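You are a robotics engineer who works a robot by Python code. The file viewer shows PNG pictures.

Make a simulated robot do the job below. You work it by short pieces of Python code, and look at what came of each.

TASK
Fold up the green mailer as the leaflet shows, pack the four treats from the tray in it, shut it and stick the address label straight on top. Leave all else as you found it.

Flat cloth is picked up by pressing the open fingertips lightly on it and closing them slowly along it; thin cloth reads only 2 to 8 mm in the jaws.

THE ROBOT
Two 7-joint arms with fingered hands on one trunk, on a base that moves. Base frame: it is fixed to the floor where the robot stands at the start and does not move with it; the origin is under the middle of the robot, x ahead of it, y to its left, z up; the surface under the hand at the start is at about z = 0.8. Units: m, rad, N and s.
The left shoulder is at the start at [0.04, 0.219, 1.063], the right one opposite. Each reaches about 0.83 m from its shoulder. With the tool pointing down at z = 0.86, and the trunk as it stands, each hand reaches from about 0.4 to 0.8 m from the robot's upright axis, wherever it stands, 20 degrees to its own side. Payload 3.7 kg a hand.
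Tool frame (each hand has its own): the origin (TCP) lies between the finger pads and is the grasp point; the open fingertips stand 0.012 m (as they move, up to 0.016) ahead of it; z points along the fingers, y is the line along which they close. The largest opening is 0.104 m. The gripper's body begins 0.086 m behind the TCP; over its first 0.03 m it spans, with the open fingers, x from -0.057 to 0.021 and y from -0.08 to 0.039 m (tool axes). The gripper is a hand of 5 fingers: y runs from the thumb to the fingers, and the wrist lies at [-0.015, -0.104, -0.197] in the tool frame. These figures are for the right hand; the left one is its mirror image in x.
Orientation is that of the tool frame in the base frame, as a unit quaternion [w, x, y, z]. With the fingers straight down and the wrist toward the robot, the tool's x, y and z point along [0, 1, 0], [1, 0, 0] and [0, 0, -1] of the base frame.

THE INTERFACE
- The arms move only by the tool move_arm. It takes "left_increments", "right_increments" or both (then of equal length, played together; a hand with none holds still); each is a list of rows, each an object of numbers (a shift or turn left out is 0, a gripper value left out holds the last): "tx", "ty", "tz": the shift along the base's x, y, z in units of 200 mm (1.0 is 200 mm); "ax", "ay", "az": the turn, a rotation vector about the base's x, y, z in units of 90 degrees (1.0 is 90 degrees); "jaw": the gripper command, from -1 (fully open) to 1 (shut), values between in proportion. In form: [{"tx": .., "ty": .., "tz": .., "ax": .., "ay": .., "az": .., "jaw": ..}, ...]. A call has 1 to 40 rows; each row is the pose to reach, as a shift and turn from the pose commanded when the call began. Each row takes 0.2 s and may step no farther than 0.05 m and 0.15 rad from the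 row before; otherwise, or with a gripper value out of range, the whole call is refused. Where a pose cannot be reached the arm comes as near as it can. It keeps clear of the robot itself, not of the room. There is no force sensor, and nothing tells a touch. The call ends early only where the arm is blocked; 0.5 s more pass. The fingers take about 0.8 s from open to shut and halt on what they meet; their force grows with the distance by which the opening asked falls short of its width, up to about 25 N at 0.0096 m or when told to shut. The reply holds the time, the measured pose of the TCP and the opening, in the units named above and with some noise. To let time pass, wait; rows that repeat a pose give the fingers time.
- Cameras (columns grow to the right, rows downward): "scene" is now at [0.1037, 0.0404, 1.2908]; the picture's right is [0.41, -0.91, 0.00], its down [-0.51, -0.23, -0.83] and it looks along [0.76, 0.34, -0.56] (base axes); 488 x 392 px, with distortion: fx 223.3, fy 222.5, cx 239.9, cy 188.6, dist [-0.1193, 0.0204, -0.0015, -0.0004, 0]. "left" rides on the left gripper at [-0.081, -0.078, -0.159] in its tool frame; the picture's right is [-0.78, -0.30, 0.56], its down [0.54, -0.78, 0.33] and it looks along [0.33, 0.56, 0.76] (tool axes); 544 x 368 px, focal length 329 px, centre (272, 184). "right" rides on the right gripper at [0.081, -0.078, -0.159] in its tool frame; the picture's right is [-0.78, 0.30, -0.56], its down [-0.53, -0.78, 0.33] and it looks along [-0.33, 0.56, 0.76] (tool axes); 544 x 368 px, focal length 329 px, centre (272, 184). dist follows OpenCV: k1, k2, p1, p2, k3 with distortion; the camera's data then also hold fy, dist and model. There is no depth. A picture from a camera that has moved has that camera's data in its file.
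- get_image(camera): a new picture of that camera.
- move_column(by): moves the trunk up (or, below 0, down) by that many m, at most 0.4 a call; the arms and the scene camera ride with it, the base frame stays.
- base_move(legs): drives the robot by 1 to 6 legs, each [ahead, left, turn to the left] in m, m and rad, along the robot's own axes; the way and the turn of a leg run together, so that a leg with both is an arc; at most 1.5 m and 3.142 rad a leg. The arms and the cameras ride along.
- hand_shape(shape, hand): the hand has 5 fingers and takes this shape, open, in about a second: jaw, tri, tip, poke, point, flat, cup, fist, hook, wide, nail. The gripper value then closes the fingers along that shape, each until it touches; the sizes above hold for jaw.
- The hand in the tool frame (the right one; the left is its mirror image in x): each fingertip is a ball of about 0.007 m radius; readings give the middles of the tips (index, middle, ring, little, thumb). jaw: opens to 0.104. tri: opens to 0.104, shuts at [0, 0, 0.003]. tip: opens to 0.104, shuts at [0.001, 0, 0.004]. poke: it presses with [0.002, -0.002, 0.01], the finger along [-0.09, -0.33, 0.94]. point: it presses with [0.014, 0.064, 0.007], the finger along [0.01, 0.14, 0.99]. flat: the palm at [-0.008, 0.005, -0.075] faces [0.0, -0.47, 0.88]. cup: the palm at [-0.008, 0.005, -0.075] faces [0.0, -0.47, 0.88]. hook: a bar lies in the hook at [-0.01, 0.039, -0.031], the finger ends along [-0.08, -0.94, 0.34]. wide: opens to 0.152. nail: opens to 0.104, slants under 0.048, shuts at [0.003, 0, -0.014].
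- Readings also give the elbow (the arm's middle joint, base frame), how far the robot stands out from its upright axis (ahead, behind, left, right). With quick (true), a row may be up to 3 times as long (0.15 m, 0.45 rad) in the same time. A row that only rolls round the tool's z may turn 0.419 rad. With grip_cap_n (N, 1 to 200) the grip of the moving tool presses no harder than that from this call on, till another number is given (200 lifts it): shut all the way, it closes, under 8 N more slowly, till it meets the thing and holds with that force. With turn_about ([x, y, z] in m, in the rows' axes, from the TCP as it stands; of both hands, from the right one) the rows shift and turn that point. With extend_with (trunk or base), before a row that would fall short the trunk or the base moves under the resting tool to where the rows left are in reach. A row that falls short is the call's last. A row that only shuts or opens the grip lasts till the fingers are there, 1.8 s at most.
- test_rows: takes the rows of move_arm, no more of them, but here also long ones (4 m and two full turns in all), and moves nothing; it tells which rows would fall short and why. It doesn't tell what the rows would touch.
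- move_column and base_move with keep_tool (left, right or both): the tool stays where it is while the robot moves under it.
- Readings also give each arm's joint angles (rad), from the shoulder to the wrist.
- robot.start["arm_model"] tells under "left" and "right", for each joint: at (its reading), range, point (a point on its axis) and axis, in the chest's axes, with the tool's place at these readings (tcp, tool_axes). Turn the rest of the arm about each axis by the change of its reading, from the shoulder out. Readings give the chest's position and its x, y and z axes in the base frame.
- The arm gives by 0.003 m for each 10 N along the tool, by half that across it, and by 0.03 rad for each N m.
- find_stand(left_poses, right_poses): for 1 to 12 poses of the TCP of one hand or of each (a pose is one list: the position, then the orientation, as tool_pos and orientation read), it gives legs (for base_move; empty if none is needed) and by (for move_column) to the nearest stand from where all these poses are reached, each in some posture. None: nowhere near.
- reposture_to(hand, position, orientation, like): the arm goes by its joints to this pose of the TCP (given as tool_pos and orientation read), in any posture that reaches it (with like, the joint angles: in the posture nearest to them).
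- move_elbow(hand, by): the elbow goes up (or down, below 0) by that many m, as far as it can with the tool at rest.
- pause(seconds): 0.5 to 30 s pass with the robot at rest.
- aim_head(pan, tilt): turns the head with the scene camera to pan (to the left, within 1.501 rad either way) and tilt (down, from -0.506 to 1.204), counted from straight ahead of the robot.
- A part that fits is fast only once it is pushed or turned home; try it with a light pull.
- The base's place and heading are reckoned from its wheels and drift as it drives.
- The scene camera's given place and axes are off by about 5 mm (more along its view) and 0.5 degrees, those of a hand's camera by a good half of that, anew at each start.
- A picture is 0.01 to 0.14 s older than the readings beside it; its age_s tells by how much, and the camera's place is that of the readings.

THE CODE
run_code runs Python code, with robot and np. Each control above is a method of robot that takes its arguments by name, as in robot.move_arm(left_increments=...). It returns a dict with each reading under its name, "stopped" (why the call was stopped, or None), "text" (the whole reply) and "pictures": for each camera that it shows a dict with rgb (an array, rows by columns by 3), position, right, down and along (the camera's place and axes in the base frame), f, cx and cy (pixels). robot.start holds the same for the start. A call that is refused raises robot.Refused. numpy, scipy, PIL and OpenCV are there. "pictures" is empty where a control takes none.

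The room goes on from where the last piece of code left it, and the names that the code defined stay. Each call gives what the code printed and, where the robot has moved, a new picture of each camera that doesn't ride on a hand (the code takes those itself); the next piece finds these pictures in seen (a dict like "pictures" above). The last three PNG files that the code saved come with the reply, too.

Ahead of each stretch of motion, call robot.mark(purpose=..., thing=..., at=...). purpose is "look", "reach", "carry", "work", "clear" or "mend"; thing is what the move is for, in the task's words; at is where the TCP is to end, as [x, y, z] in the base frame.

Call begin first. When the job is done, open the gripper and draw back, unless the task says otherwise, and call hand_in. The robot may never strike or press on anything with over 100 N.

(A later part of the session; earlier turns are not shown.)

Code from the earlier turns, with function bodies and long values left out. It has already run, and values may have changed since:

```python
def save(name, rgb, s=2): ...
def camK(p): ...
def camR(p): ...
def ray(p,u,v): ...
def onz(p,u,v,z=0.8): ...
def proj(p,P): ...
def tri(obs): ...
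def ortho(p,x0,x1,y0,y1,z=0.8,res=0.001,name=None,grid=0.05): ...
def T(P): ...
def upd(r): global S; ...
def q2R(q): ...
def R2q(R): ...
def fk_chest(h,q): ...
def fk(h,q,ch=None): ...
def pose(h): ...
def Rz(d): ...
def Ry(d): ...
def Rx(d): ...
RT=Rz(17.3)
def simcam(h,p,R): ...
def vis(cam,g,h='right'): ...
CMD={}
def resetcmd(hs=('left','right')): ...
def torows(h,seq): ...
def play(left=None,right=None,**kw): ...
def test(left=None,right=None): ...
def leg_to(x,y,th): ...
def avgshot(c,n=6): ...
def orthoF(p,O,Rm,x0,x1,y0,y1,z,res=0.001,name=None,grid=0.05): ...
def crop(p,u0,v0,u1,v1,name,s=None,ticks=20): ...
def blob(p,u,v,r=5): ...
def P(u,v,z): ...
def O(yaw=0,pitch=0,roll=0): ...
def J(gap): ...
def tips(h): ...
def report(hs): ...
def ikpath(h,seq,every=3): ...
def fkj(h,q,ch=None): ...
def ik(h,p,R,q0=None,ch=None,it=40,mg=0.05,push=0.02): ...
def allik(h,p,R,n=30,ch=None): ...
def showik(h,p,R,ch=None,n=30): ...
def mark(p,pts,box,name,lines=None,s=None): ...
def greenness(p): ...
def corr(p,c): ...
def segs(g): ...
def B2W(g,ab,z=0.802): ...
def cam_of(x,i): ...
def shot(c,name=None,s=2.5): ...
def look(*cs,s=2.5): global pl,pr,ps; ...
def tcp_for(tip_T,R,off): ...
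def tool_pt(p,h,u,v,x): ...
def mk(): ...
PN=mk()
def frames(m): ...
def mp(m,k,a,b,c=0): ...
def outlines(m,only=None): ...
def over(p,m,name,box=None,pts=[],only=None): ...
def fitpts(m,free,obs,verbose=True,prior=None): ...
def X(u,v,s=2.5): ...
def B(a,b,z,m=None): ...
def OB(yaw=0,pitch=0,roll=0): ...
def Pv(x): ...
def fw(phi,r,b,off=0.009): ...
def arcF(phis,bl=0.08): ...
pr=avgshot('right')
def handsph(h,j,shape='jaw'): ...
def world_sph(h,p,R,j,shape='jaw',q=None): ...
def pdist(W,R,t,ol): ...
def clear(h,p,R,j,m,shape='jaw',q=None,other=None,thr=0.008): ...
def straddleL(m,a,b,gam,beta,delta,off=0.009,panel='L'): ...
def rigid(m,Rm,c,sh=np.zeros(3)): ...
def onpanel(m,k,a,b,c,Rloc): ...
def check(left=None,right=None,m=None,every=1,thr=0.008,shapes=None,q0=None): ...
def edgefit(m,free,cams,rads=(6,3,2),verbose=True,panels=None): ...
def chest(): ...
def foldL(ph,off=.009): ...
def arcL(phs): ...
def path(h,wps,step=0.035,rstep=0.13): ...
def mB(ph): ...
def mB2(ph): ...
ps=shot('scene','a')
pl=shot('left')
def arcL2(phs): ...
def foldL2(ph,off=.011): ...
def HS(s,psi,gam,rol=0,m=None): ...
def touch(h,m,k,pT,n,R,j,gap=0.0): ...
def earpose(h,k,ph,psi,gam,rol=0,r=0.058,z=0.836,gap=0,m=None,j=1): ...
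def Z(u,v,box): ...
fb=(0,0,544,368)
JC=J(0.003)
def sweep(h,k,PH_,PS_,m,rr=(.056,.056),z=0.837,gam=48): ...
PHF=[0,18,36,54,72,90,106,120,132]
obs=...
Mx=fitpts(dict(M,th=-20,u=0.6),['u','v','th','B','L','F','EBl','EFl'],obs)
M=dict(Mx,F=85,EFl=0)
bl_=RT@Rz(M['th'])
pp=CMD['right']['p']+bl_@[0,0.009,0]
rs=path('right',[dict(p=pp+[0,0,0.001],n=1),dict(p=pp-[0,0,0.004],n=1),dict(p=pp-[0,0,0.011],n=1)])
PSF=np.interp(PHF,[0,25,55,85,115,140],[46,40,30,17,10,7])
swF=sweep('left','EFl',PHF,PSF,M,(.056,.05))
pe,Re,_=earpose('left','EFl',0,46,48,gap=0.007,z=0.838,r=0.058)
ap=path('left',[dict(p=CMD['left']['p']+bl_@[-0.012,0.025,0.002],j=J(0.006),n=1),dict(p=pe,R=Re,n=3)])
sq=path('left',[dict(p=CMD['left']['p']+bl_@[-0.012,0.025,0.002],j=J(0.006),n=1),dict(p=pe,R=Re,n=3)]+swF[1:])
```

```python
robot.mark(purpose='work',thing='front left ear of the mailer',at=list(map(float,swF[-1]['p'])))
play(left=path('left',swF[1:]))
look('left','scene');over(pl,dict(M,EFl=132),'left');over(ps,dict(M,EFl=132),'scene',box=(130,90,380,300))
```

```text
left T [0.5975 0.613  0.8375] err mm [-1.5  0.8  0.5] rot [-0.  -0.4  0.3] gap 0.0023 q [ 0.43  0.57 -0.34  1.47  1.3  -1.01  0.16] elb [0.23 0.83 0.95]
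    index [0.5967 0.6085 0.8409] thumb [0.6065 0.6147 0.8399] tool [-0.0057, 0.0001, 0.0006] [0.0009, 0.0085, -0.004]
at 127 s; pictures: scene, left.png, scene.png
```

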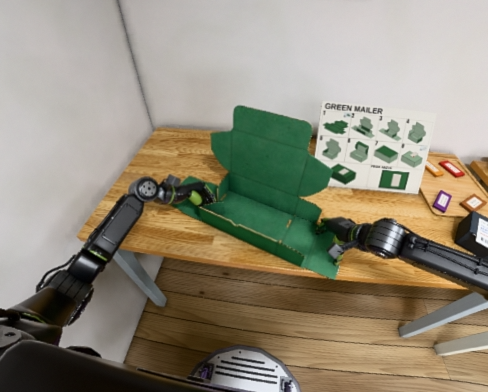

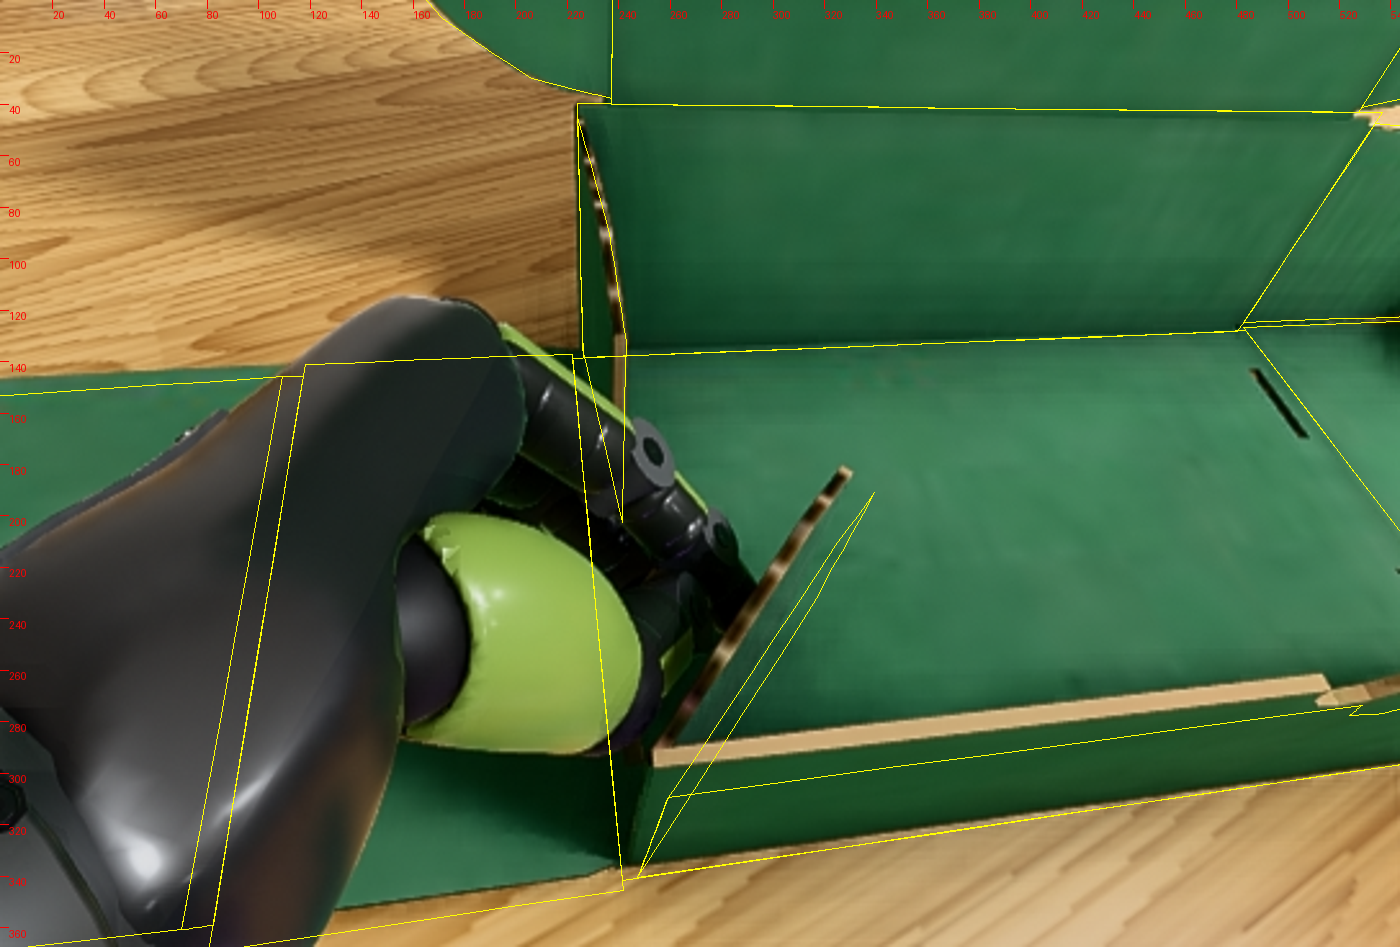

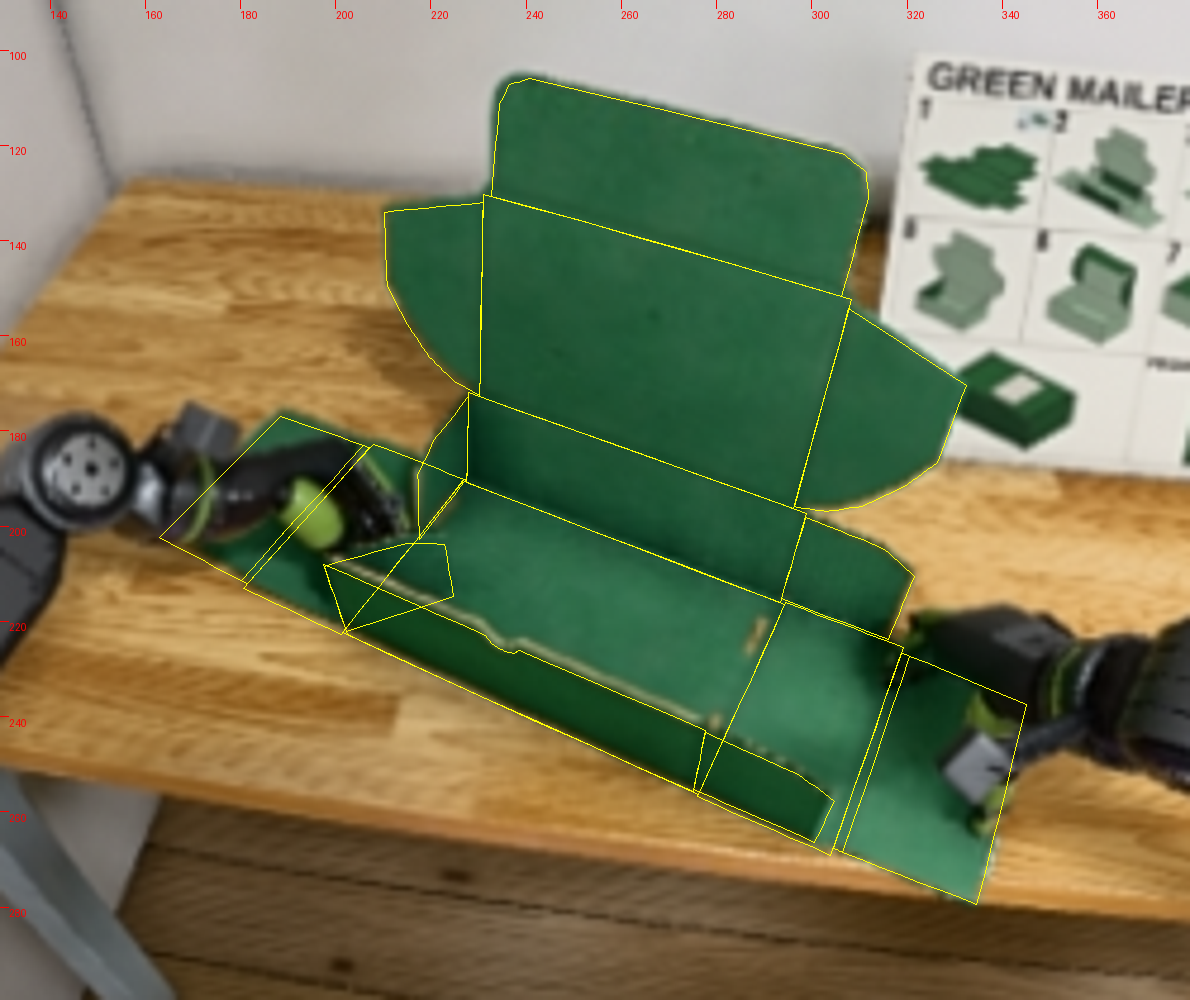

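```python
def RO(s,p,tau,chi=0,m=None):
    """fingers outside, thumb inside; p: pitch forward; tau: tool z leaning inward; chi: yaw inward"""
    y=np.array([0,s,0.]);z=np.array([0,0,-1.]);Rl=np.array([np.cross(y,z),y,z]).T
    return RT@Rz((m or M)['th']-s*chi)@Rx(-s*tau)@Ry(-p)@Rl
def side(m,s,S_,Ph):
    c='l' if s>0 else 'r';return dict(m,**{'S'+c:S_,'R'+c:Ph*.52 if Ph<150 else np.interp(Ph,[150,180],[78,90]),'I'+c:Ph*.48 if Ph<150 else np.interp(Ph,[150,180],[72,90])})
def thumb_off(j):return np.array([0,-(1-j)/2*.052-.008,.003])
def rollpose(h,m,S_,Ph,p,tau,gap,a,d,chi=0,cl=0):
    s=1 if h=='left' else -1;k='Il' if s>0 else 'Ir';mm=side(m,s,S_,Ph);Rp,tp=frames(mm)[k];R=RO(s,p,tau,chi,m);j=J(gap)
    pT=Rp@[a,s*(0.219+d),0]+tp-T(R@thumb_off(j));n=-Rp[:,2]
    nm,C,r=handsph(h,j);sel=np.array([x.startswith('th') for x in nm]);W0=((C@R.T)@RT)[sel]
    for t in np.arange(0.06,-0.02,-0.0005):
        if (pdist(W0+pT+t*n,Rp,tp,PN[k][3])-r[sel]-0.0013).min()<cl:break
    return RT@(pT+t*n),R,j,mm
Mt=dict(M,u=0.479,v=0.46,th=0,B=86,L=-1,F=85,EBl=90,EFl=88,EBr=88,EFr=88)
ST=[(0,0,55,0,.07,-.056,.05),(20,10,55,2,.07,-.054,.05),(45,18,55,8,.07,-.05,.05),(70,24,50,15,.08,-.046,.05),(90,30,42,22,.085,-.042,.05),(90,60,32,26,.08,-.038,.05),(90,90,22,26,.062,-.035,.05),(90,120,17,18,.052,-.035,.05),(90,150,15,10,.034,-.035,.05),(90,178,15,6,.010,-.035,.05)]
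for h in('right','left'):
    q=np.array([-0.3,0.6,-0.3,2.0,1.5,-1,0.4]);
    for i,st in enumerate(ST):
        p,R,j,mm=rollpose(h,Mt,*st);q,e=ik(h,p,R,q)
        print(h[0],st[:2],np.round(T(p),3),'e%.3f'%e,np.round(q,2),np.round(T(fkj(h,q)[2][3]),2),clear(h,p,R,j,mm,'jaw',q,thr=0.006))
    for i in(0,4,9):showik(h,*rollpose(h,Mt,*ST[i])[:2],n=20)
```

```text
r (0, 0) [0.421 0.148 0.775] e0.000 [-0.52 -0.35  0.13  2.08 -1.   -0.6   2.07] [-0.03  0.33  0.92] Ir:th_ -0
r (20, 10) [0.423 0.146 0.833] e0.000 [-0.52 -0.27  0.05  2.29 -0.83 -0.83  1.91] [-0.03  0.31  0.91] Ir:th_ -0
r (45, 18) [0.427 0.183 0.897] e0.004 [-0.45 -0.28 -0.12  2.46 -0.83 -1.11  1.82] [-0.01  0.31  0.9 ] Ir:th_ -0
r (70, 24) [0.431 0.249 0.927] e0.011 [-0.26 -0.28 -0.39  2.46 -0.98 -1.53  1.84] [0.04 0.32 0.89] Ir:th_ -0,th 0
r (90, 30) [0.435 0.302 0.923] e0.000 [-0.15 -0.34 -0.45  2.45 -0.9  -1.77  1.77] [0.08 0.34 0.89] Ir:th -0,th_ 3
r (90, 60) [0.439 0.329 0.905] e0.000 [-0.03 -0.35 -0.4   2.36 -0.78 -1.95  1.73] [0.11 0.34 0.89] Ir:th -0,th_ 6
r (90, 90) [0.443 0.349 0.885] e0.014 [-0.01 -0.35 -0.38  2.25 -0.72 -1.96  1.69] [0.12 0.34 0.89] EFr:ri 6 | Sr:ri 3,mi 4 | Ir:th -0
r (90, 120) [0.443 0.351 0.864] e0.016 [ 0.01 -0.35 -0.42  2.14 -0.83 -1.96  1.66] [0.12 0.34 0.89] EFr:mi 3,ri 3,ix 4 | Sr:ri 1,mi 1,ix 3,li 3 | Ir:th -0
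r (90, 150) [0.443 0.345 0.847] e0.011 [ 0.02 -0.35 -0.45  2.03 -0.95 -1.96  1.64] [0.13 0.34 0.89] EFr:mi 3,ix 3,ri 3,li 6 | Sr:ri 1,mi 1,ix 1,li 2 | Ir:th -0,th_ 5
r (90, 178) [0.443 0.335 0.838] e0.005 [ 0.02 -0.35 -0.45  1.99 -1.01 -1.96  1.63] [0.13 0.34 0.89] F:li 4 | EFr:ix 1,mi 2,ri 2,li 4 | Sr:ri -1,mi -1,ix -0,li 0 | Ir:th -0,th_ 3
    right j6+1 4 margin 0.43 [-0.25  0.65 -0.69  2.08  2.34  1.52 -0.3 ] elb [0.05 0.04 0.93]
    right j6-1 7 margin 0.37 [-0.53 -0.03 -0.08  2.08 -1.03 -0.89  2.34] elb [-0.04  0.24  0.9 ]
    right j6+1 15 margin 0.07 [ 1.49  0.53 -1.94  2.45 -2.33  1.92  0.73] elb [0.38 0.08 1.15]
    right j6-1 2 margin 0.06 [ 1.46  0.54 -1.91  2.45  0.79 -1.95 -2.43] elb [0.38 0.07 1.14]
    right j6+1 7 margin 0.26 [ 1.76  0.1  -2.3   1.98 -1.74  1.44  0.39] elb [0.42 0.2  1.23]
    right j6-1 1 margin 0.21 [ 1.61  0.21 -2.15  1.98  1.29 -1.62 -2.79] elb [0.42 0.17 1.19]
l (0, 0) [0.421 0.772 0.775] e0.000 [-0.49 -0.35  0.27  2.09 -0.8  -0.54  1.9 ] [-0.02  0.56  0.91] Il:th_ -0
l (20, 10) [0.423 0.774 0.833] e0.000 [-0.5  -0.24  0.19  2.29 -0.66 -0.8   1.81] [-0.03  0.59  0.9 ] Il:th_ -0
l (45, 18) [0.427 0.737 0.897] e0.009 [-0.43 -0.23  0.02  2.46 -0.69 -1.1   1.79] [-0.01  0.59  0.9 ] Il:th_ -0
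l (70, 24) [0.431 0.671 0.927] e0.023 [-0.21 -0.17 -0.3   2.46 -0.88 -1.58  1.86] [0.06 0.6  0.88] Il:th_ -0,th 0
l (90, 30) [0.435 0.618 0.923] e0.010 [-0.07 -0.21 -0.36  2.46 -0.78 -1.86  1.8 ] [0.1  0.59 0.88] Il:th -0,th_ 3
l (90, 60) [0.439 0.591 0.905] e0.000 [-0.02 -0.3  -0.28  2.42 -0.7  -1.96  1.66] [0.12 0.56 0.88] Il:th -0,th_ 6
l (90, 90) [0.443 0.571 0.885] e0.011 [-0.   -0.35 -0.25  2.31 -0.69 -1.96  1.58] [0.12 0.55 0.89] EFl:ri 6 | Sl:ri 3,mi 4 | Il:th -0
l (90, 120) [0.443 0.569 0.864] e0.010 [ 0.01 -0.35 -0.3   2.19 -0.82 -1.96  1.54] [0.13 0.55 0.89] EFl:mi 3,ri 3,ix 4 | Sl:ri 1,mi 1,ix 3,li 3 | Il:th -0
l (90, 150) [0.443 0.575 0.847] e0.003 [ 0.02 -0.35 -0.34  2.09 -0.95 -1.96  1.53] [0.13 0.55 0.89] EFl:mi 3,ix 3,ri 3,li 6 | Sl:ri 1,mi 1,ix 1,li 2 | Il:th -0,th_ 5
l (90, 178) [0.443 0.585 0.838] e0.000 [ 0.02 -0.33 -0.35  2.05 -0.99 -1.95  1.55] [0.13 0.55 0.89] F:li 4 | EFl:ix 1,mi 2,ri 2,li 4 | Sl:ri -1,mi -1,ix -0,li 0 | Il:th -0,th_ 3
    left j6+1 5 margin 0.38 [-0.54 -0.02  0.04  2.09  2.23  0.81 -0.87] elb [-0.04  0.66  0.9 ]
    left j6-1 9 margin 0.38 [-0.49  0.41 -0.27  2.09 -0.87 -1.19  2.62] elb [-0.02  0.79  0.92]
    left j6+1 7 margin 0.09 [ 1.89  0.09 -2.48  2.05 -1.73  1.24  0.43] elb [0.41 0.68 1.27]
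    left j6-1 8 margin 0.06 [ 0.02 -0.34 -0.35  2.05 -1.   -1.94  1.54] elb [0.13 0.55 0.89]
at 127 s; pictures: none, as the robot has not moved
```

```python
def RI(s,p,tau,chi=0,m=None):
    """fingers inside, thumb outside; p: pitch forward; tau: tool z leaning inward; chi: yaw (fingers side toward +a)"""
    y=np.array([0,-s,0.]);z=np.array([0,0,-1.]);Rl=np.array([np.cross(y,z),y,z]).T
    return RT@Rz((m or M)['th'])@Rx(-s*tau)@Ry(-p)@Rz(s*chi)@Rl
def rollI(h,m,S_,Ph,p,tau,chi,gap,a,d,cl=0,ref='ri'):
    s=1 if h=='left' else -1;k='Il' if s>0 else 'Ir';mm=side(m,s,S_,Ph);Rp,tp=frames(mm)[k];R=RI(s,p,tau,chi,m);j=J(gap)
    nm,C,r=handsph(h,j);W=(C@R.T)@RT;sel=np.array([x[:2] in('ix','mi','ri','li') for x in nm])
    pT=Rp@[a,s*(0.219+d),0]+tp-W[nm.index(ref)];n=-Rp[:,2]
    for t in np.arange(0.09,-0.03,-0.0005):
        if (pdist(W[sel]+pT+t*n,Rp,tp,PN[k][3])-r[sel]-0.0013).min()<cl:break
    return RT@(pT+t*n),R,j,mm
STI=[(0,0,58,10,0,.08,-.052,.045),(20,10,56,12,0,.08,-.05,.045),(45,18,50,18,0,.08,-.044,.048),(70,24,42,24,0,.085,-.036,.05),(90,30,32,28,0,.085,-.028,.05),(90,60,22,30,0,.08,-.02,.05),(90,90,12,28,0,.062,-.012,.05),(90,120,8,18,0,.052,-.008,.05),(90,150,6,8,0,.034,-.005,.05),(90,178,5,2,0,.010,-.005,.05)]
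for h in('right','left'):
    q=np.array([0.6,1.0,-1.2,2.0,0.,-1,2.0]);
    for i,st in enumerate(STI):
        p,R,j,mm=rollI(h,Mt,*st);q,e=ik(h,p,R,q)
        print(h[0],st[:2],np.round(T(p),3),'e%.3f'%e,np.round(q,2),np.round(T(fkj(h,q)[2][3]),2),clear(h,p,R,j,mm,'jaw',q,thr=0.006))
    for i in(0,4,9):showik(h,*rollI(h,Mt,*STI[i])[:2],n=20)
```

```text
r (0, 0) [0.412 0.154 0.728] e0.000 [ 0.38  1.26 -1.55  1.7  -2.23 -0.67  2.  ] [ 0.14 -0.07  1.08] Ir:li_ -0
r (20, 10) [0.413 0.149 0.792] e0.000 [ 0.46  1.44 -1.54  1.9  -2.27 -0.59  2.13] [ 0.13 -0.09  1.13] Ir:li_ -0
r (45, 18) [0.417 0.194 0.867] e0.000 [ 0.58  1.56 -1.47  2.15 -2.33 -0.4   2.39] [ 0.12 -0.09  1.16] Ir:ri_ -0,mi_ 0,li_ 3,li 5
r (70, 24) [0.422 0.247 0.901] e0.000 [ 0.69  1.51 -1.43  2.24 -2.56 -0.23  2.84] [ 0.13 -0.09  1.15] Ir:ix -0,ix_ 2,mi 5,mi_ 6
r (90, 30) [0.427 0.298 0.912] e0.000 [ 1.56  1.33 -2.25  2.24 -2.4  -0.21  2.95] [ 0.19 -0.08  1.17] Ir:ix -0,ix_ 3
r (90, 60) [0.433 0.33  0.905] e0.004 [ 1.79  1.07 -2.52  2.15 -2.16 -0.33  2.95] [ 0.26 -0.05  1.2 ] Ir:ix -0,ix_ 4
r (90, 90) [0.44  0.355 0.885] e0.019 [ 1.77  0.88 -2.52  2.09 -1.99 -0.31  2.95] [ 0.31 -0.02  1.21] EFr:th 2 | Sr:th 0,th_ 5 | Ir:ix -0,mi 3,ix_ 4
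r (90, 120) [0.443 0.356 0.862] e0.020 [ 1.81  0.77 -2.52  2.07 -1.88 -0.14  2.95] [0.33 0.01 1.22] EFr:th -2,th_ 3 | Sr:th -3,th_ 1 | Ir:ix -0,mi 1,ix_ 5,ri 6
r (90, 150) [0.446 0.348 0.843] e0.018 [ 1.83  0.68 -2.52  2.04 -1.81  0.01  2.95] [0.35 0.03 1.23] EFr:th -0,th_ 3 | Sr:th -2,th_ 2 | Ir:ix -0,mi 1,ri 3,ix_ 4
r (90, 178) [0.446 0.335 0.834] e0.000 [ 1.68  0.78 -2.27  1.95 -1.22  0.34  2.29] [0.34 0.01 1.2 ] EFr:th 1,th_ 5,ix 6 | Sr:th -0,th_ 4 | Ir:ri -0,mi -0,li -0,ix -0
    right j6+1 8 margin 0.82 [-0.11  1.21 -0.92  1.7   0.57  0.55 -0.91] elb [ 0.1  -0.07  1.06]
    right j6-1 7 margin 0.70 [ 0.51  1.26 -1.71  1.7  -2.16 -0.7   1.96] elb [ 0.15 -0.07  1.08]
    right j6+1 9 margin 0.28 [ 0.56  1.36 -1.14  2.24 -0.6   0.19  1.08] elb [ 0.15 -0.08  1.12]
    right j6-1 9 margin 0.28 [-0.2   0.77 -0.04  2.24  1.6  -0.85 -1.37] elb [0.08 0.   0.96]
    right j6+1 9 margin 0.56 [ 0.87  0.89 -1.23  1.95 -1.68  0.93  2.41] elb [ 0.27 -0.01  1.05]
    right j6-1 4 margin 0.56 [ 0.66  0.81 -0.95  1.95  1.37 -1.09 -0.76] elb [0.25 0.   1.01]
l (0, 0) [0.412 0.766 0.728] e0.000 [ 0.34  1.3  -1.52  1.62 -2.32 -0.75  2.12] [0.14 0.96 1.09] Il:li_ -0
l (20, 10) [0.413 0.771 0.792] e0.000 [ 0.42  1.48 -1.51  1.81 -2.37 -0.69  2.26] [0.13 0.98 1.14] Il:li_ -0
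l (45, 18) [0.417 0.726 0.867] e0.000 [ 0.52  1.62 -1.44  2.07 -2.46 -0.52  2.55] [0.11 0.98 1.18] Il:ri_ -0,mi_ 0,li_ 3,li 5
l (70, 24) [0.422 0.673 0.901] e0.000 [ 0.17  1.59 -0.93  2.18 -2.65 -0.37  2.95] [0.12 0.98 1.18] Il:ix -0,ix_ 2,mi 5,mi_ 6
l (90, 30) [0.427 0.622 0.912] e0.009 [ 1.78  1.39 -2.52  2.21 -2.44 -0.31  2.95] [0.18 0.97 1.18] Il:ix -0,ix_ 3
l (90, 60) [0.433 0.59  0.905] e0.019 [ 1.77  1.21 -2.52  2.17 -2.25 -0.33  2.95] [0.23 0.95 1.19] Il:ix -0,ix_ 4
l (90, 90) [0.44  0.565 0.885] e0.032 [ 1.76  1.02 -2.52  2.12 -2.08 -0.29  2.95] [0.28 0.92 1.2 ] EFl:th 2 | Sl:th 0,th_ 5 | Il:ix -0,mi 3,ix_ 4
l (90, 120) [0.443 0.564 0.862] e0.031 [ 1.8   0.91 -2.52  2.11 -1.98 -0.1   2.95] [0.31 0.9  1.22] EFl:th -2,th_ 3 | Sl:th -3,th_ 1 | Il:ix -0,mi 1,ix_ 5,ri 6
l (90, 150) [0.446 0.572 0.843] e0.000 [ 1.54  0.98 -2.09  1.96 -1.07  0.43  2.  ] [0.3  0.91 1.17] EFl:th -0,th_ 3 | Sl:th -2,th_ 2 | Il:ix -0,mi 1,ri 3,ix_ 4
l (90, 178) [0.446 0.585 0.834] e0.000 [ 1.62  0.93 -2.19  1.95 -1.18  0.44  2.15] [0.31 0.9  1.18] EFl:th 1,th_ 5,ix 6 | EBl:li 3 | Sl:th -0,th_ 4 | Il:ri -0,mi -0,li -0,ix -0
    left j6+1 5 margin 0.90 [ 0.13  1.29 -1.25  1.62  0.71  0.71 -0.95] elb [0.13 0.96 1.08]
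    left j6-1 7 margin 0.60 [ 0.49  1.3  -1.7   1.62 -2.26 -0.78  2.08] elb [0.15 0.96 1.09]
    left j6+1 10 margin 0.32 [ 0.65  1.47 -1.26  2.19 -0.13  0.29  0.62] elb [0.14 0.97 1.15]
    left j6-1 7 margin 0.32 [-0.27  0.7   0.15  2.19  1.7  -1.   -1.48] elb [0.06 0.87 0.95]
    left j6+1 4 margin 0.56 [ 1.06  1.02 -1.48  1.95 -1.51  0.78  2.29] elb [0.27 0.92 1.1 ]
    left j6-1 9 margin 0.56 [ 1.03  1.02 -1.44  1.95  1.62 -0.8  -0.85] elb [0.26 0.92 1.09]
at 127 s; pictures: none, as the robot has not moved
```

```python
def rollH(h,m,S_,Ph,psi,gam,rol,gap,a,d,cl=0):
    s=1 if h=='left' else -1;k='Il' if s>0 else 'Ir';mm=side(m,s,S_,Ph);Rp,tp=frames(mm)[k];R=HS(s,psi,gam,rol,m);j=J(gap)
    nm,C,r=handsph(h,j);W=(C@R.T)@RT;sel=np.array([x[:2] in(('ix','mi','ri','li','th') if Ph<50 else ('ix','mi','ri','li')) for x in nm])
    pT=Rp@[a,s*(0.219+d),0]+tp-W[nm.index('ix')];n=-Rp[:,2]
    for t in np.arange(0.09,-0.03,-0.0005):
        if (pdist(W[sel]+pT+t*n,Rp,tp,PN[k][3])-r[sel]-0.0013).min()<cl:break
    return RT@(pT+t*n),R,j,mm
def bcoord(pT,m):return (pT-[m['u'],m['v'],0])@Rz(m['th'])
STH=[(0,0,48,26,0,.015,-.054,.04),(20,10,44,28,8,.02,-.052,.042),(45,18,36,33,24,.04,-.046,.046),(70,24,28,40,42,.065,-.04,.05),(90,30,20,48,60,.085,-.034,.05),(90,60,12,56,74,.08,-.028,.05),(90,90,6,62,82,.066,-.024,.05),(90,120,3,70,86,.056,-.022,.05),(90,150,0,79,90,.036,-.02,.05),(90,178,0,86,90,.010,-.02,.05)]
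for h in('right','left'):
    q=np.array([-0.3,0.6,0.1,2.1,1.1,-1,0.4]);
    for i,st in enumerate(STH):
        p,R,j,mm=rollH(h,Mt,*st);q,e=ik(h,p,R,q)
        print(h[0],st[:2],np.round(T(p),3),'e%.3f'%e,np.round(q,2),np.round(T(fkj(h,q)[2][3]),2),'y',np.round(T(R[:,1]),2),clear(h,p,R,j,mm,'jaw',q,thr=0.006))
```

```text
r (0, 0) [0.411 0.208 0.765] e0.000 [-0.65  0.06  0.17  1.99  0.98 -0.22  0.41] [-0.07  0.2   0.92] y [ 0.67 -0.74  0.  ] Ir:ix_ -0
r (20, 10) [0.41  0.211 0.84 ] e0.000 [-0.69  0.09  0.24  2.23  0.91 -0.4   0.43] [-0.08  0.19  0.93] y [ 0.76 -0.64  0.12] Ir:th -0,ix_ 1,ix 2,th_ 3
r (45, 18) [0.408 0.243 0.892] e0.000 [-0.69  0.36  0.18  2.35  0.98 -0.39  0.3 ] [-0.07  0.11  0.94] y [ 0.87 -0.36  0.34] Ir:ix -0,ix_ 2
r (70, 24) [0.406 0.289 0.916] e0.000 [-0.58  0.66  0.05  2.38  1.07 -0.37  0.11] [-0.02  0.03  0.96] y [0.86 0.03 0.51] Ir:ix -0,ix_ 3
r (90, 30) [0.414 0.323 0.911] e0.000 [-0.2   1.04 -0.35  2.28  1.4  -0.25 -0.25] [ 0.09 -0.05  1.02] y [0.69 0.43 0.58] Ir:ix -0,ix_ 4
r (90, 60) [0.435 0.335 0.9  ] e0.000 [ 0.18  0.99 -0.55  2.1   1.77 -0.59 -0.76] [ 0.15 -0.04  1.01] y [0.44 0.72 0.54] Ir:ix -0,mi 1,ix_ 5
r (90, 90) [0.451 0.348 0.884] e0.000 [ 0.38  0.86 -0.64  1.94  1.77 -0.86 -0.91] [ 0.2  -0.01  0.99] y [0.23 0.86 0.46] Ir:mi -0,ix 1,ri 2,mi_ 5
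r (90, 120) [0.459 0.35  0.864] e0.000 [ 0.52  0.81 -0.74  1.86  1.68 -0.99 -0.91] [0.23 0.   0.99] y [0.12 0.93 0.34] EFr:th 6 | Sr:th 5 | Ir:mi -0,ri 1,ix 1,mi_ 5
r (90, 150) [0.465 0.343 0.847] e0.000 [ 0.63  0.75 -0.84  1.8   1.6  -1.14 -0.93] [0.26 0.02 1.  ] y [0.   0.98 0.19] EFr:th 4 | Sr:th 3 | Ir:ix -0,mi -0,ri 1,ix_ 4
r (90, 178) [0.465 0.335 0.84 ] e0.000 [ 0.69  0.75 -0.9   1.81  1.49 -1.19 -0.84] [0.27 0.02 1.  ] y [0.   1.   0.07] EFr:th 1,th_ 5 | EBr:li 5 | Sr:th -1,th_ 4 | Ir:li -0,ri 0,ix 0,mi 0
l (0, 0) [0.411 0.712 0.765] e0.000 [-0.66  0.15  0.22  1.96  1.18 -0.21  0.31] [-0.07  0.71  0.93] y [0.67 0.74 0.  ] Il:ix_ -0
l (20, 10) [0.41  0.709 0.84 ] e0.000 [-0.7   0.18  0.32  2.19  1.09 -0.39  0.36] [-0.08  0.72  0.93] y [0.76 0.64 0.12] Il:th -0,ix_ 1,ix 2,th_ 3
l (45, 18) [0.408 0.677 0.892] e0.000 [-0.75  0.46  0.27  2.3   1.24 -0.33  0.17] [-0.07  0.81  0.96] y [0.87 0.36 0.34] Il:ix -0,ix_ 2
l (70, 24) [0.406 0.631 0.916] e0.000 [-0.69  0.8   0.15  2.34  1.44 -0.25 -0.14] [-0.02  0.89  1.  ] y [ 0.86 -0.03  0.51] Il:ix -0,ix_ 3
l (90, 30) [0.414 0.597 0.911] e0.000 [-0.4   0.96 -0.05  2.24  1.76 -0.41 -0.63] [0.05 0.92 1.01] y [ 0.69 -0.43  0.58] Il:ix -0,ix_ 4
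l (90, 60) [0.435 0.585 0.9  ] e0.000 [-0.02  0.93 -0.26  2.06  1.84 -0.76 -0.87] [0.12 0.91 0.99] y [ 0.44 -0.72  0.54] Il:ix -0,mi 1,ix_ 5
l (90, 90) [0.451 0.572 0.884] e0.000 [ 0.24  0.86 -0.43  1.91  1.81 -0.99 -0.99] [0.18 0.9  0.98] y [ 0.23 -0.86  0.46] Il:mi -0,ix 1,ri 2,mi_ 5
l (90, 120) [0.459 0.57  0.864] e0.000 [ 0.39  0.82 -0.55  1.85  1.71 -1.1  -1.  ] [0.21 0.89 0.98] y [ 0.12 -0.93  0.34] EFl:th 6 | Sl:th 5 | Il:mi -0,ri 1,ix 1,mi_ 5
l (90, 150) [0.465 0.577 0.847] e0.000 [ 0.52  0.78 -0.66  1.79  1.61 -1.23 -1.01] [0.23 0.88 0.99] y [-0.   -0.98  0.19] EFl:th 4 | Sl:th 3 | Il:ix -0,mi -0,ri 1,ix_ 4
l (90, 178) [0.465 0.585 0.84 ] e0.000 [ 0.57  0.78 -0.72  1.81  1.51 -1.27 -0.93] [0.24 0.87 1.  ] y [ 0.   -1.    0.07] EFl:th 1,th_ 5 | EBl:li 3,ri 4 | Sl:th -1,th_ 4 | Il:li -0,ri 0,ix 0,mi 0
at 127 s; pictures: none, as the robot has not moved
```

```python
obs=[(pl,'EFl',-0.146,0.202,*Z(847,468,fb)),(pl,'F',-0.1643,0.1255,*Z(654,757,fb)),(pl,'F',-0.1643,0.011,*Z(1326,682,fb)),(pl,'base',0.0432,-0.1226,*Z(1280,403,fb)),(pl,'B',0.1655,0.1255,*Z(575,102,fb)),(pl,'B',0.1655,-0.1165,*Z(1355,115,fb)),(pl,'base',-0.081,0.129,*Z(612,866,fb)),(pl,'EBl',0.146,0.202,*Z(620,338,fb))]
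Mx=fitpts(dict(M,EFl=129),['u','v','th','B','F','EBl','EFl'],obs)
M=dict(Mx,F=87,EFl=88,B=85,L=0);bl_=RT@Rz(M['th'])
Mt=dict(M,u=0.474,v=0.47,th=0)
Rpl=lambda m:RI(1,-8,3,0,m)
def Lp(m,a,b,z):return RT@B(a,b,z,m)
rel=[dict(zip(('p','R'),earpose('left','EFl',ph,psi,48,z=z,r=0.05,gap=g,m=M)[:2]),n=1) for ph,psi,g,z in((112,11,0,.839),(92,14,0,.842),(82,12,0.006,.855))]
w=rel+[dict(p=Lp(M,-0.028,0.16,0.915),R=HS(1,8,58,25),j=J(.02),n=3),dict(p=Lp(M,-0.03,0.085,0.925),R=HS(1,4,75,62),j=J(.05),n=4),dict(p=Lp(M,-0.04,0.03,0.89),R=Rpl(M),j=J(.09),n=3),dict(p=Lp(M,-0.05,0.025,0.835),j=J(.1),n=2)]
sl=path('left',w);print(len(sl))
Rr_=HS(-1,-12,55,0,Mt);pr_=RT@np.array([0.60,0.185,0.865])
sr=path('right',[dict(p=CMD['right']['p']+[0,0,0.011],n=1),dict(p=CMD['right']['p']+RT@[0,-0.01,0.045],n=2),dict(p=pr_,R=Rr_,j=J(.004),n=8)]);print(len(sr))
sr=[(CMD['right']['p'],CMD['right']['R'],CMD['right']['j'])]*4+sr
Q=check(left=sl,right=sr,m=M,thr=0.01)
def mix(m0,m1,s,s2=None):
    s2=s if s2 is None else s2
    c0,c1=B(-0.081,0,0,m0),B(-0.081,0,0,m1);th=m0['th']+(m1['th']-m0['th'])*s2;c=c0+(c1-c0)*[s,s**1.4,0]+Rz(th)@[0.081,0,0]
    return dict(m0,u=c[0],v=c[1],th=th)
pc,nm=touch('left',M,'F',B(-0.081,0.025,0.835),Rz(M['th'])@[1.,0,0],Rpl(M),J(.1));ac=bcoord(T(pc),M)[0];print(ac,nm)
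SS=np.array([0,.1,.22,.35,.48,.6,.72,.83,.92,.975,1]);MS=[mix(M,Mt,s,min(1,s*1.15)) for s in SS]
pull=[(Lp(m,ac,0.025,0.835),Rpl(m),J(.1)) for m in MS]
check(left=pull,right=[sr[-1]],m=lambda i:MS[i],thr=0.01,q0=Q)
```

```text
{'u': 0.601, 'v': 0.502, 'th': -19.4016, 'B': 84.5743, 'F': 86.7006, 'EBl': 93.9412, 'EFl': 129.7251} [-0.5  0.9 -2.2  0.1  3.2 -1.7  0.6 -0.5 -0.5 -1.   0.5 -1.1 -0.3 -0.3  0.   0.4]
20
11
l 0 [0.612 0.626 0.839]   EFl:th_ -10,ix_ -9,mi -8,mi_ -4 | Sl:ri 10
r 0 [0.526 0.261 0.803]   Sr:ix -6,ix_ -5,mi_ 5,mi 5 | Rr:ix -7,ix_ -5,mi -1,mi_ -0 | Ir:th -7,mi -7,ri -6,mi_ -5 | table:th -9,ix -7,mi -7,ri -3
l 1 [0.616 0.642 0.842]   EFl:th -4,ix -4,th_ -0,ix_ 0
r 1 [0.526 0.261 0.803]   Sr:ix -6,ix_ -5,mi_ 5,mi 5 | Rr:ix -7,ix_ -5,mi -1,mi_ -0 | Ir:th -7,mi -7,ri -6,mi_ -5 | table:th -9,ix -7,mi -7,ri -3
r 2 [0.526 0.261 0.803]   Sr:ix -6,ix_ -5,mi_ 5,mi 5 | Rr:ix -7,ix_ -5,mi -1,mi_ -0 | Ir:th -7,mi -7,ri -6,mi_ -5 | table:th -9,ix -7,mi -7,ri -3
r 3 [0.526 0.261 0.803]   Sr:ix -6,ix_ -5,mi_ 5,mi 5 | Rr:ix -7,ix_ -5,mi -1,mi_ -0 | Ir:th -7,mi -7,ri -6,mi_ -5 | table:th -9,ix -7,mi -7,ri -3
r 4 [0.526 0.261 0.814]   Sr:ix 1,ix_ 6,mi 8 | Rr:ix 1,mi 4,ix_ 6,mi_ 8 | Ir:th -1,mi 1,ix 2,ri 5 | table:th 2,ix 4,mi 4,ri 8
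r 14 [0.6   0.185 0.865]  [ 1.01  1.04 -1.29  1.42  1.98 -0.63 -0.03] 
l 19 [0.562 0.542 0.835]  [ 0.98  0.31 -0.85  0.95  1.54 -1.66 -1.4 ] 
-0.06800000000000012 ix
l 0 [0.545 0.548 0.835]   F:ix -0,ix_ 1,th 5,th_ 6
r 0 [0.6   0.185 0.865]  [ 1.01  1.04 -1.29  1.42  1.97 -0.64 -0.03] 
l 1 [0.531 0.547 0.835]   F:ix -0,ix_ 1,th 5,th_ 6
l 2 [0.515 0.543 0.835]   F:ix -0,ix_ 1,th 5,th_ 6
l 3 [0.496 0.537 0.835]   F:ix -0,ix_ 1,th 5,th_ 6
l 4 [0.478 0.531 0.835]   F:ix -0,ix_ 1,th 5,th_ 6
l 5 [0.461 0.524 0.835]   F:ix -0,ix_ 1,th 5,th_ 6
l 6 [0.444 0.516 0.835]   F:ix -0,ix_ 1,th 5,th_ 6
l 7 [0.429 0.508 0.835]   F:ix -0,ix_ 1,th 5,th_ 6
l 8 [0.417 0.501 0.835]   F:ix -0,ix_ 1,th 5,th_ 6
l 9 [0.409 0.497 0.835]   F:ix -0,ix_ 1,th 5,th_ 6
l 10 [0.406 0.495 0.835]  [ 0.6   0.62 -0.87  1.92  1.37 -1.29 -0.6 ] F:ix -0,ix_ 1,th 5,th_ 6
at 127 s; pictures: none, as the robot has not moved
```

```python
Rpl=lambda m:RI(1,-8,3,2.5,m)
w[-2]['R']=Rpl(M);sl=path('left',w)
robot.mark(purpose='reach',thing='front wall of the mailer',at=list(map(float,sl[-1][0])))
play(left=sl,right=sr)
look('left','scene');over(pl,M,'left');over(ps,M,'scene',box=(130,90,380,300))
```

```text
left T [0.5616 0.5435 0.8349] err mm [-0.6  1.3 -0.1] rot [0.2 0.2 0.1] gap 0.0969 q [ 0.92  0.3  -0.73  1.01  1.44 -1.69 -1.34] elb [0.36 0.74 1.01]
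    index [0.5392 0.491  0.8356] thumb [0.5779 0.5989 0.831 ] tool [-0.006, 0.0567, 0.0027] [-0.0002, -0.0579, 0.0014]
right T [0.5995 0.1859 0.8618] err mm [-0.5  0.9 -3.2] rot [-0.1  0.5  0.2] gap 0.0039 q [ 1.    1.05 -1.29  1.44  1.97 -0.64 -0.02] elb [ 0.25 -0.04  1.1 ]
    index [0.6077 0.1953 0.8619] thumb [0.59   0.1855 0.8595] tool [0.0062, 0.01, 0.0041] [-0.0001, -0.0094, 0.0029]
at 132 s; pictures: scene, left.png, scene.png
```

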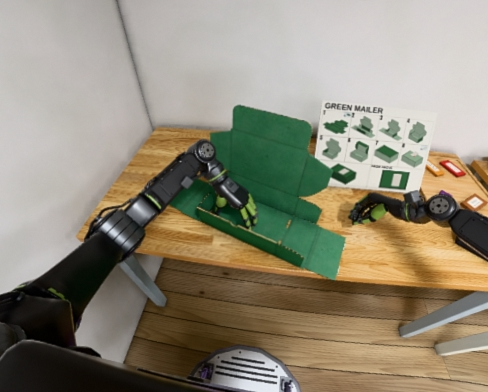

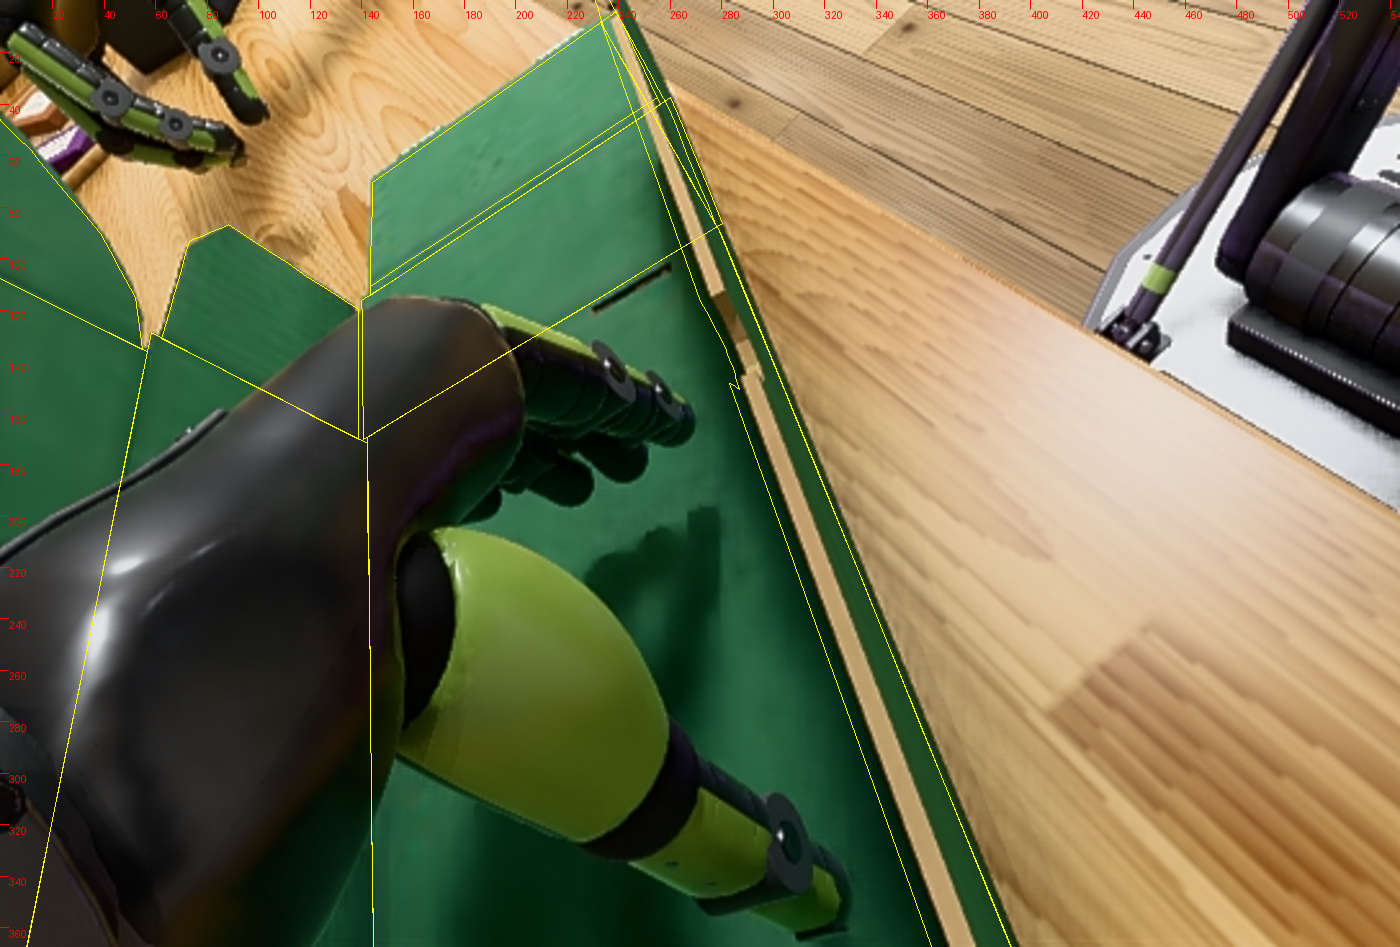

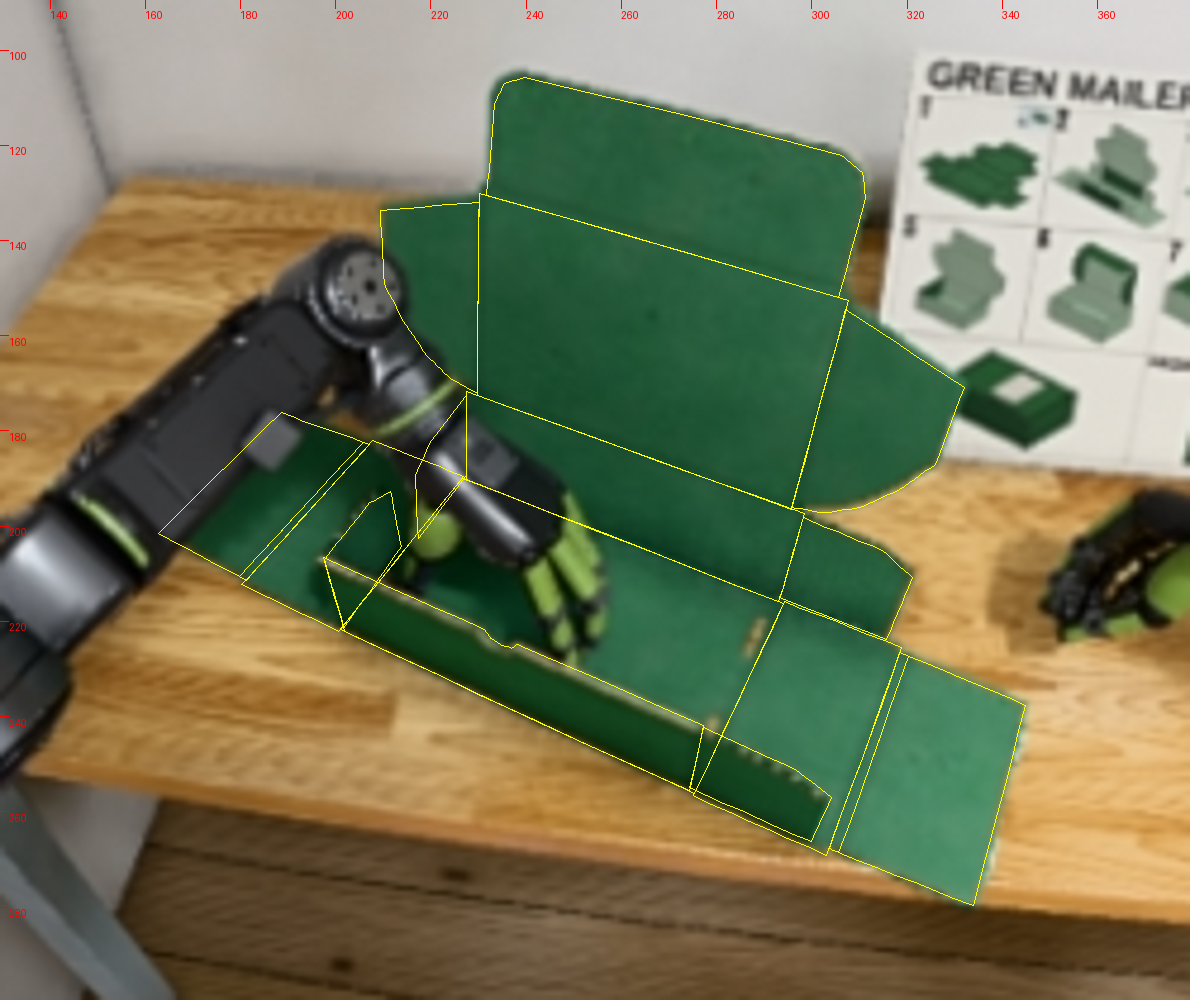

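```python
ac=-0.0705
pull=[dict(p=Lp(m,ac,0.025,0.835),R=Rpl(m),n=1) for m in MS]
robot.mark(purpose='work',thing='mailer blank',at=list(map(float,pull[-1]['p'])))
play(left=path('left',pull))
look('left','right','scene');over(pl,Mt,'left');over(pr,Mt,'right');over(ps,Mt,'scene',box=(130,110,380,320))
```

```text
left T [0.4026 0.4971 0.8344] err mm [-0.9  2.1 -0.6] rot [ 0.4 -0.   0. ] gap 0.0969 q [ 0.46  0.54 -0.71  1.96  1.25 -1.42 -0.58] elb [0.24 0.81 0.94]
    index [0.3988 0.4401 0.8348] thumb [0.3997 0.5548 0.8308] tool [-0.006, 0.0567, 0.0027] [-0.0002, -0.0579, 0.0014]
at 134 s; pictures: scene, left.png, right.png, scene.png
```

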